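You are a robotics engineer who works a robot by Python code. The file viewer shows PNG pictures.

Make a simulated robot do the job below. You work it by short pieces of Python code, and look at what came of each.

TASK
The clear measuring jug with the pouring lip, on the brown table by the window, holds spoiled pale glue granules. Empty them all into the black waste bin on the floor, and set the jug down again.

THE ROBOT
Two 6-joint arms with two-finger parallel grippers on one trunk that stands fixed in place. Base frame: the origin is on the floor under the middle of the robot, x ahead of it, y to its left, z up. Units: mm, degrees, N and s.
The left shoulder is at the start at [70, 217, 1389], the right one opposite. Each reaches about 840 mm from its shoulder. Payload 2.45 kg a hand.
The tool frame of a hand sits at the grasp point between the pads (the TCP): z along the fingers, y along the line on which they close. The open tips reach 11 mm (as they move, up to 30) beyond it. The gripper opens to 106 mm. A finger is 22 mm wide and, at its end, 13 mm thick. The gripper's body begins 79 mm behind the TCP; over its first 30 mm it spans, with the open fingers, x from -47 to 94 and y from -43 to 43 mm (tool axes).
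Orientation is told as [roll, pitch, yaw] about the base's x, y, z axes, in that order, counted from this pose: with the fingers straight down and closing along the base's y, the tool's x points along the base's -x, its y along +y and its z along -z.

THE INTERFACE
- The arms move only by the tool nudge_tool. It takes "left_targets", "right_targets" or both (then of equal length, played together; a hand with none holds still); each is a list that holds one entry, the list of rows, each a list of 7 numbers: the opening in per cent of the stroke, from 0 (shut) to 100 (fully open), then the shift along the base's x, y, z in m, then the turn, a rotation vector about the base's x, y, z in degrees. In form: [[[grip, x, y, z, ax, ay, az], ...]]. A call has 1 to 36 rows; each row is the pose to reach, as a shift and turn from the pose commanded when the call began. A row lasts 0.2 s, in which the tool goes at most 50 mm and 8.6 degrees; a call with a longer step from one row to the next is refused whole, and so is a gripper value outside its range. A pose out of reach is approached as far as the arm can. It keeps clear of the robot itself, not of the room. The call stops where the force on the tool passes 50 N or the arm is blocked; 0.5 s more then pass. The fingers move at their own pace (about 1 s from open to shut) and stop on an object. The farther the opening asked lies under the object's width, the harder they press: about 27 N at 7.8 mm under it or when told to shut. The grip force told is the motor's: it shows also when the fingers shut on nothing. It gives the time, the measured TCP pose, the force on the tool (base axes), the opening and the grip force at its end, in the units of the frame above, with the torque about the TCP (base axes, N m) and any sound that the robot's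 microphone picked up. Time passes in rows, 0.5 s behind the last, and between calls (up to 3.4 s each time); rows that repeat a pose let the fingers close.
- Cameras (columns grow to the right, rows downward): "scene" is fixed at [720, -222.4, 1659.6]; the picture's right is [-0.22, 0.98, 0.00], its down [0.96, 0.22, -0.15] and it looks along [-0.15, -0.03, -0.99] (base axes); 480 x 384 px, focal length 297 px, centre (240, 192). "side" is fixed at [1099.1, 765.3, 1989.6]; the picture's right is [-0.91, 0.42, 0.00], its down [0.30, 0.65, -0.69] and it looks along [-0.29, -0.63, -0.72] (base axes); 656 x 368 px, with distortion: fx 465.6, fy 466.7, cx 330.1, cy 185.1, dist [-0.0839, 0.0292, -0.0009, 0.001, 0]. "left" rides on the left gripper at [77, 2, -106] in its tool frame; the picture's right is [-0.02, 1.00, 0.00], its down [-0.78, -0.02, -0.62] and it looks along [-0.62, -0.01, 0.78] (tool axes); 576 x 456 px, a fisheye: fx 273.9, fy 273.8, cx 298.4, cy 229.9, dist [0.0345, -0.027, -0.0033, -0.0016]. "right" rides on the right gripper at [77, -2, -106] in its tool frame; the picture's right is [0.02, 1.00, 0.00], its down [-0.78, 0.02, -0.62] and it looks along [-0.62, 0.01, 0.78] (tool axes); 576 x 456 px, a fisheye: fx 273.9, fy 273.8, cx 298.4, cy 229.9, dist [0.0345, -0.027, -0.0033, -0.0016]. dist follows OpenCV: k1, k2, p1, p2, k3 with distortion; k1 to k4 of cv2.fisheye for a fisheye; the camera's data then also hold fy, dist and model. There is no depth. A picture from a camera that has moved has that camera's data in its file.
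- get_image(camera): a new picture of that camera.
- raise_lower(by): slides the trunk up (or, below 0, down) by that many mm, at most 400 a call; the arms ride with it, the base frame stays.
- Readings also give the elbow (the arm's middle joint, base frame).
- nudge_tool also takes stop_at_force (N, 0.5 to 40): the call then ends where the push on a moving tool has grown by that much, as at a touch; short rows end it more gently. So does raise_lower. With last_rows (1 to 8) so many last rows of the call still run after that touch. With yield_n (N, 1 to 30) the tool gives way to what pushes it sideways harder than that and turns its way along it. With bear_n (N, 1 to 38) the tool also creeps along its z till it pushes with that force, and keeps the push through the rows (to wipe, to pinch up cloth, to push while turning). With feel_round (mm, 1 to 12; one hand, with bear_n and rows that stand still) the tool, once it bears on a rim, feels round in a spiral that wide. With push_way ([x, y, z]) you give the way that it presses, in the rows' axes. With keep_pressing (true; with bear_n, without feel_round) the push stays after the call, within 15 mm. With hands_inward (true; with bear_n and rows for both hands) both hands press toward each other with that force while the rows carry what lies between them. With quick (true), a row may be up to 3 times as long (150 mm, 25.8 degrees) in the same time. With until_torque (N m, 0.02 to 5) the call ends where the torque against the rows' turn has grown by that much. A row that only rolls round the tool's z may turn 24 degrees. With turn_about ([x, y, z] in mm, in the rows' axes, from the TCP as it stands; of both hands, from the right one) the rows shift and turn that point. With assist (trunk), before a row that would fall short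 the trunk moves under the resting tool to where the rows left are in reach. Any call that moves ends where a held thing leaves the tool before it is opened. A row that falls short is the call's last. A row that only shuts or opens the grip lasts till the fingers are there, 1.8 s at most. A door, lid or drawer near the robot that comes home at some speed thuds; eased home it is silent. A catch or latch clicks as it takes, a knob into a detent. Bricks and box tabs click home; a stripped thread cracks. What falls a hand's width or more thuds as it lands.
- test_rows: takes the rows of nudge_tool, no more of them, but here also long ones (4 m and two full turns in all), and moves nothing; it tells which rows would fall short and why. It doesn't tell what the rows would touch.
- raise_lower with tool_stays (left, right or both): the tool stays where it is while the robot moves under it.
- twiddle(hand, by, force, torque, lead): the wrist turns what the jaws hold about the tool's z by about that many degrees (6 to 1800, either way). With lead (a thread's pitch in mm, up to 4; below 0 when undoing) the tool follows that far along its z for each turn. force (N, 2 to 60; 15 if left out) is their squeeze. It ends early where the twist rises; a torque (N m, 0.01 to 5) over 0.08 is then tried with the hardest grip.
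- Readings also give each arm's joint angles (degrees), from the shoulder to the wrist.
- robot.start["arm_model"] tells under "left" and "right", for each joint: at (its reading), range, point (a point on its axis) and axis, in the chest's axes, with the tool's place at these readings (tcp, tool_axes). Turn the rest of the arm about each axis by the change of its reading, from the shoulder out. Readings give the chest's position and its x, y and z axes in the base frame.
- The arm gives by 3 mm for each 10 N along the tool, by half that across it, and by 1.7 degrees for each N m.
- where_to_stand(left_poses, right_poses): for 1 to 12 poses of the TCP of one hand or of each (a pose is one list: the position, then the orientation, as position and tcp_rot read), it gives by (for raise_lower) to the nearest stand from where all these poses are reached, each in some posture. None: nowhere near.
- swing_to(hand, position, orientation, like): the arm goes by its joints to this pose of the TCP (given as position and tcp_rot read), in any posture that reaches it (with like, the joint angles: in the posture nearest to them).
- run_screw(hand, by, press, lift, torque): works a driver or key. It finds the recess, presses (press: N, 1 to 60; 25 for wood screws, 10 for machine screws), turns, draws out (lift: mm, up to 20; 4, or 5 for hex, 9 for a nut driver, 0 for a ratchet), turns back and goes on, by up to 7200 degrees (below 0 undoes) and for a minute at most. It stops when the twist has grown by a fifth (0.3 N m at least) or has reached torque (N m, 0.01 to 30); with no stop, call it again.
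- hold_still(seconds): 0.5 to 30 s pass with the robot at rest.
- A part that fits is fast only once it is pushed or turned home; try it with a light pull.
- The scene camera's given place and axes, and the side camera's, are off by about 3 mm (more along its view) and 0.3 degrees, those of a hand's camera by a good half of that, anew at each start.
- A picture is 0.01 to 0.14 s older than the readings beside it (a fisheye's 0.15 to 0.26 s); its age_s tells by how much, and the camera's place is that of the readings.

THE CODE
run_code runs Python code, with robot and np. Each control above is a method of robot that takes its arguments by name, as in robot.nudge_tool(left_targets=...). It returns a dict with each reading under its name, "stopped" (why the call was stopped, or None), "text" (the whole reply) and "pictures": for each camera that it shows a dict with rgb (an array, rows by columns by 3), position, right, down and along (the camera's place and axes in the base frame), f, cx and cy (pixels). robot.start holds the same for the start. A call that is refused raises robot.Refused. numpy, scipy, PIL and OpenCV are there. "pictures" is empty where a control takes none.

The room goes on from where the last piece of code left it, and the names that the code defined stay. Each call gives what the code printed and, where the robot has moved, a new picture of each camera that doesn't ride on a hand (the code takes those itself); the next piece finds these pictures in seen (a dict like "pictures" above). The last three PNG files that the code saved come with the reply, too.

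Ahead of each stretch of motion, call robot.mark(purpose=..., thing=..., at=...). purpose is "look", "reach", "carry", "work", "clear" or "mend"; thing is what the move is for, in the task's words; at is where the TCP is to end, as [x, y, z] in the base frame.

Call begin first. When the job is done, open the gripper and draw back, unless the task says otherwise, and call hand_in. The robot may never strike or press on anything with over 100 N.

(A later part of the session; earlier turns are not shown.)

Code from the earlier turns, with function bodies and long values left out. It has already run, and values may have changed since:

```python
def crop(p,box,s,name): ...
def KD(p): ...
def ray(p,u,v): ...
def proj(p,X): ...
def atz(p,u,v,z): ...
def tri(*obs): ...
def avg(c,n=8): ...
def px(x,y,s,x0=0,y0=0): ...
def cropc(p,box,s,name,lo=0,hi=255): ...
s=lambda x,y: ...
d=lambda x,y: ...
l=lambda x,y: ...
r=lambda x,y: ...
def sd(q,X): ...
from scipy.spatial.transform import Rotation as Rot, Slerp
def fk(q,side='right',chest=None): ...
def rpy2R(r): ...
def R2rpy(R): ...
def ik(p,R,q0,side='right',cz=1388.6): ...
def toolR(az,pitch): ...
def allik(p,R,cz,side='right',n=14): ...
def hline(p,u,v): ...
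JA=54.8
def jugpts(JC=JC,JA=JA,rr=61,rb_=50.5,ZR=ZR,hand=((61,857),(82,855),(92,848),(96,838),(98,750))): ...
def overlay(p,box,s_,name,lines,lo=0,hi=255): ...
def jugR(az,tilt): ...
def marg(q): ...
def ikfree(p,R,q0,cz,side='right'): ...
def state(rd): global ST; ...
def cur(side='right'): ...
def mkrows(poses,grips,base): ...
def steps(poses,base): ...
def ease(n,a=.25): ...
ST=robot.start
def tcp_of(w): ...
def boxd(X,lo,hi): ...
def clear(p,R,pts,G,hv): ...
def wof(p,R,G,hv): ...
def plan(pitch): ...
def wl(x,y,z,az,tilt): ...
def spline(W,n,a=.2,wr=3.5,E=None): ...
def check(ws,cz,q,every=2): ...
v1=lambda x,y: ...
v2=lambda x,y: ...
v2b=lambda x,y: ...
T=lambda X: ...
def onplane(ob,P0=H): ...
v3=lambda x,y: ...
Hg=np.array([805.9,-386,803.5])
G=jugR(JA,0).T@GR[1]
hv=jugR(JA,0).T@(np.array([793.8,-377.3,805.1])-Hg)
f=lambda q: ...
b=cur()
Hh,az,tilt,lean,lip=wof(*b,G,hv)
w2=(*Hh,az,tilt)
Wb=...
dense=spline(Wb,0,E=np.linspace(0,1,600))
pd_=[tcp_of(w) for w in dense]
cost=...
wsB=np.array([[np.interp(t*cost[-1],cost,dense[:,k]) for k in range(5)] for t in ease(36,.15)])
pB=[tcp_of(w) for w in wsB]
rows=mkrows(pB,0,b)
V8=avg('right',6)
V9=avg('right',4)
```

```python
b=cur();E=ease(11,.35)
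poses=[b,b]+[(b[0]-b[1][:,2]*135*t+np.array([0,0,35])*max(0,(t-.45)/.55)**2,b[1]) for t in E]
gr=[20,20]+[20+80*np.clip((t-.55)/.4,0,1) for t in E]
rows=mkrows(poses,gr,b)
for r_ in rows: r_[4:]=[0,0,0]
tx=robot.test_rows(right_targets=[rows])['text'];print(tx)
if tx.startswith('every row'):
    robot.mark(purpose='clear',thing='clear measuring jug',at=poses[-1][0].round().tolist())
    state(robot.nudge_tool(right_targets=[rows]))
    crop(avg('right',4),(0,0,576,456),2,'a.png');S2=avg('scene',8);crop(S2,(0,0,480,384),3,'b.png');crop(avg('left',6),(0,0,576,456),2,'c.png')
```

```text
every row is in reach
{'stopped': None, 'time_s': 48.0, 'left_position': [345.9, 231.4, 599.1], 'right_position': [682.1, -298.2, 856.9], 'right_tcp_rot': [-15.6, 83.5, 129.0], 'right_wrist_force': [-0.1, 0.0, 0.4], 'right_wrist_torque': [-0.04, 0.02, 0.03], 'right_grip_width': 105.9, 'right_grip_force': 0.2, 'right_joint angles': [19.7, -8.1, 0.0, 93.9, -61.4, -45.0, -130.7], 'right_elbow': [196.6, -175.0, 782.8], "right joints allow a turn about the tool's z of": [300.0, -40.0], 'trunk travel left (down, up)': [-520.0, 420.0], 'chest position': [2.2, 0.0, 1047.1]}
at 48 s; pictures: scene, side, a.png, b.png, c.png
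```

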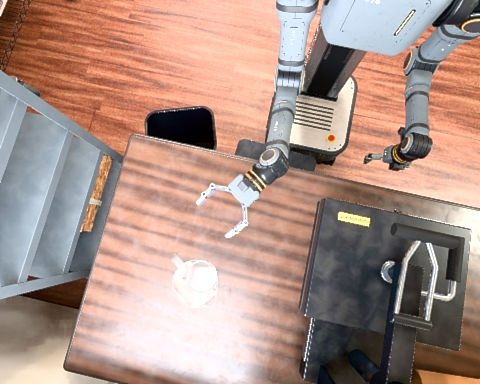

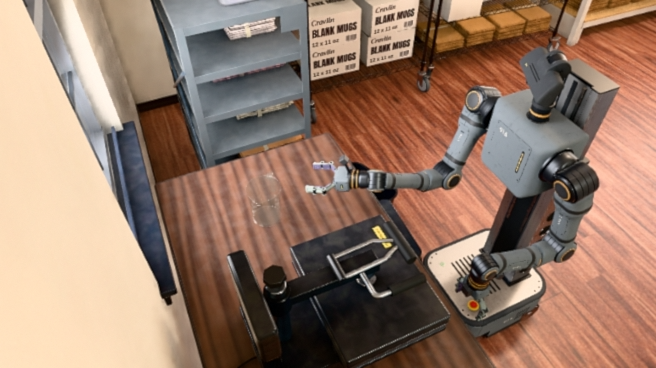

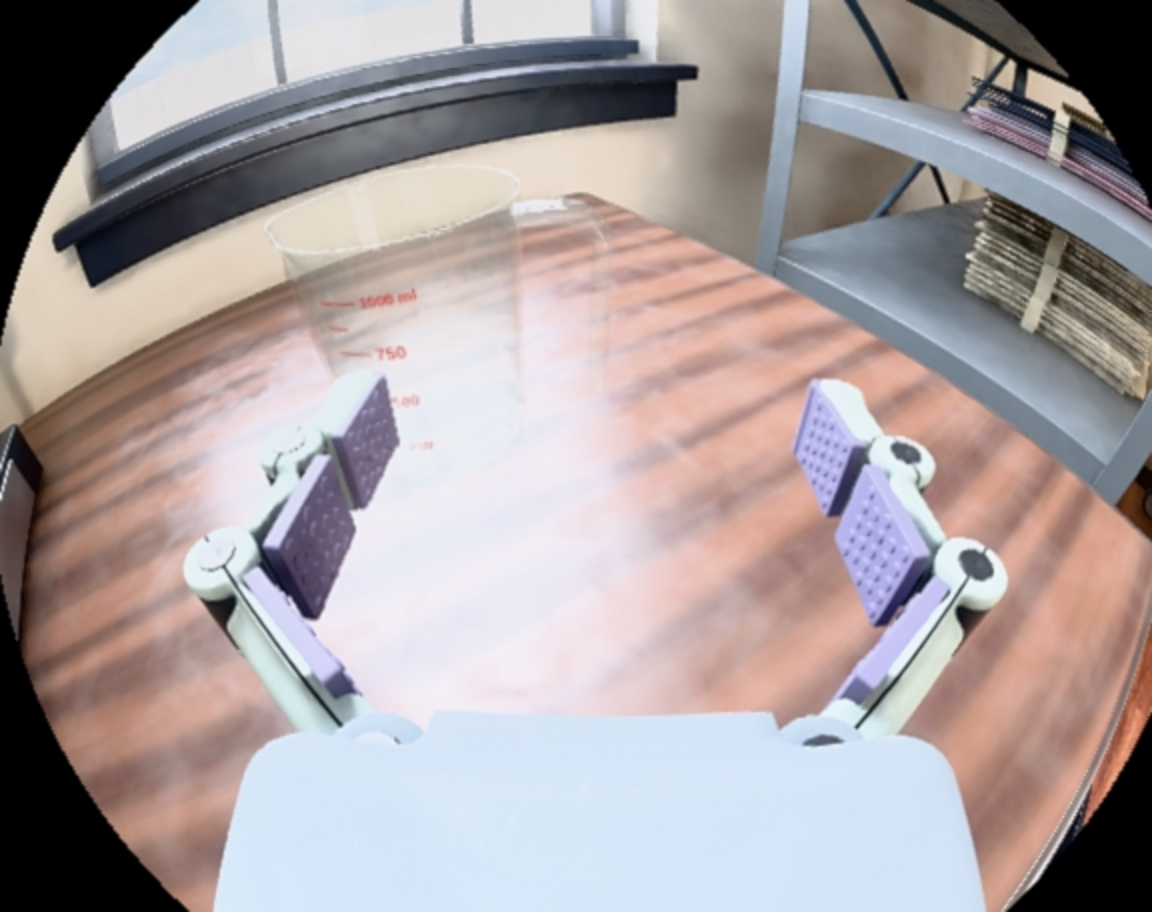

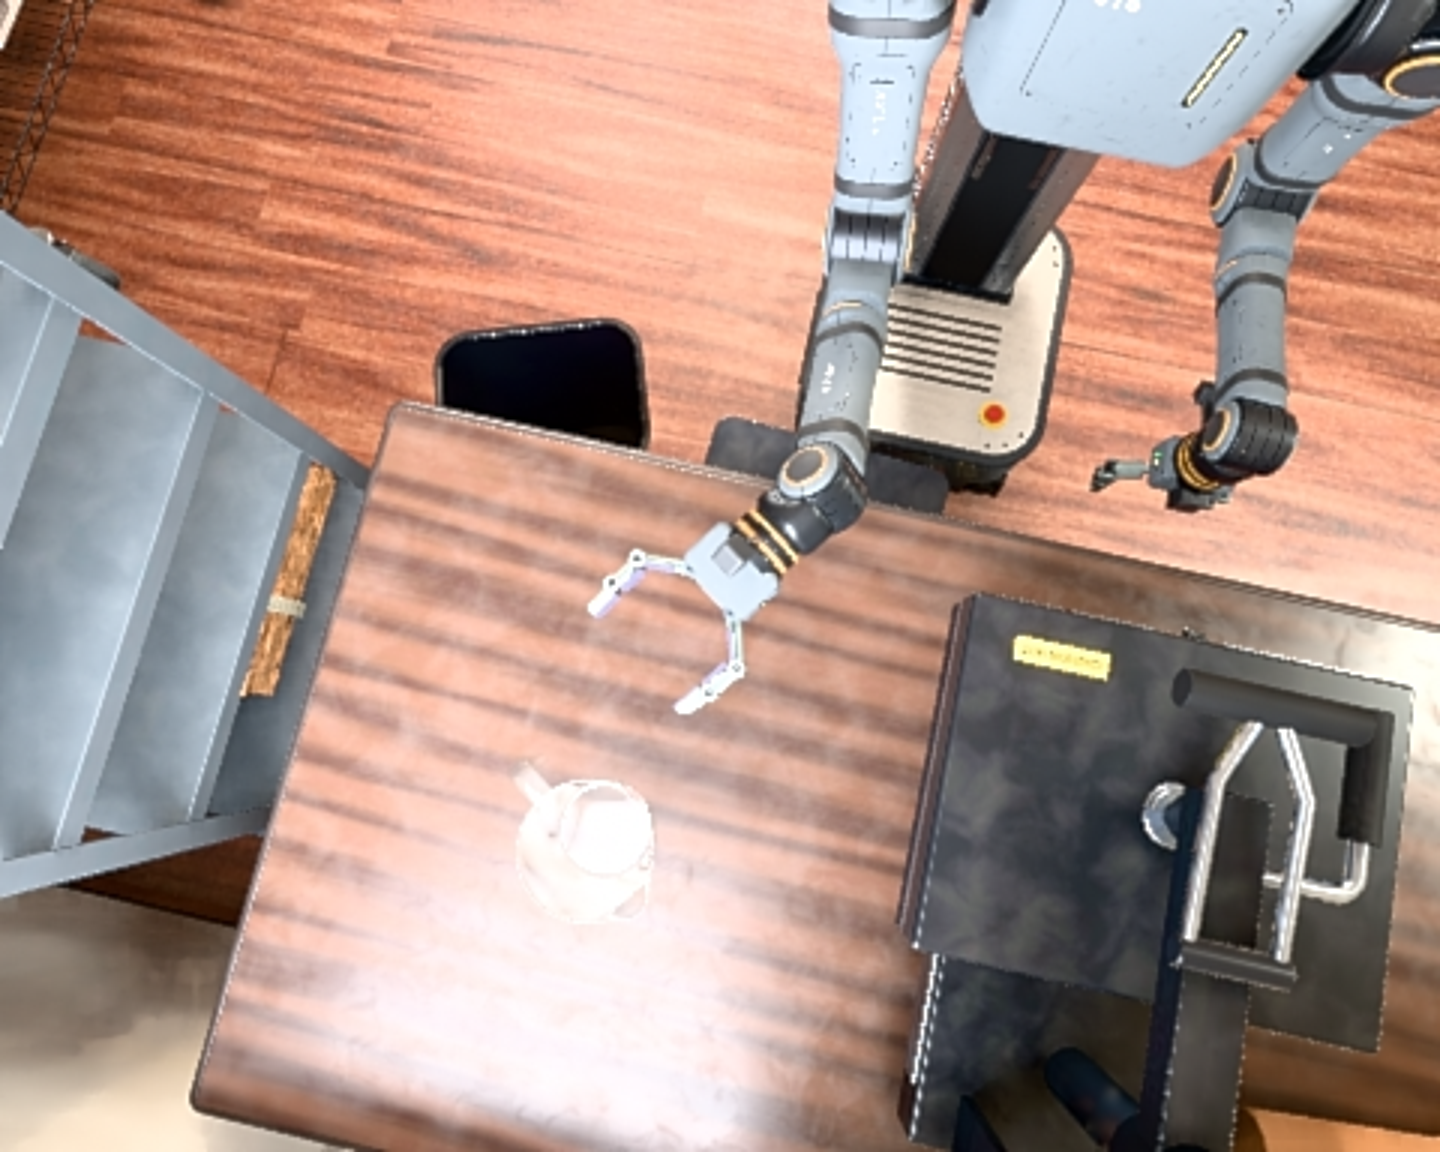

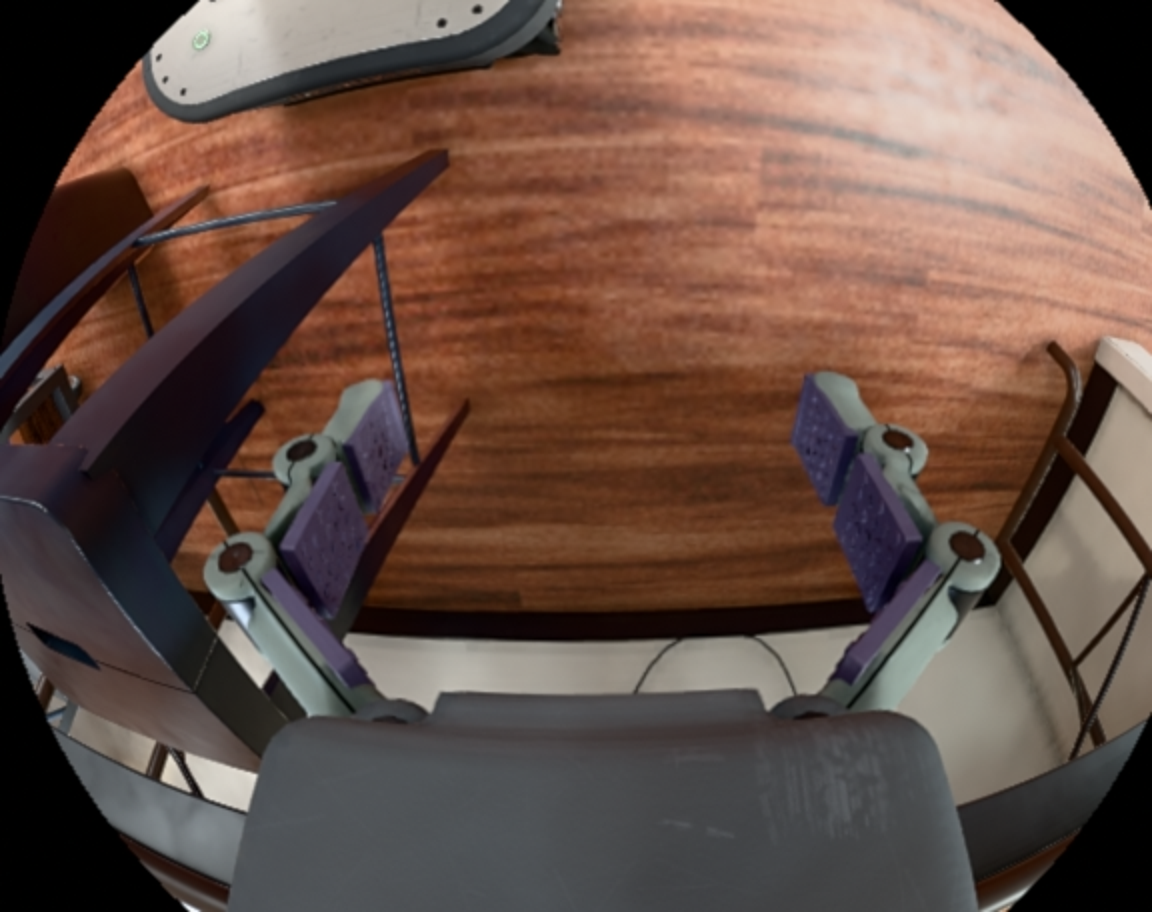

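Request:
hand_in()

```text
Handed in.
```

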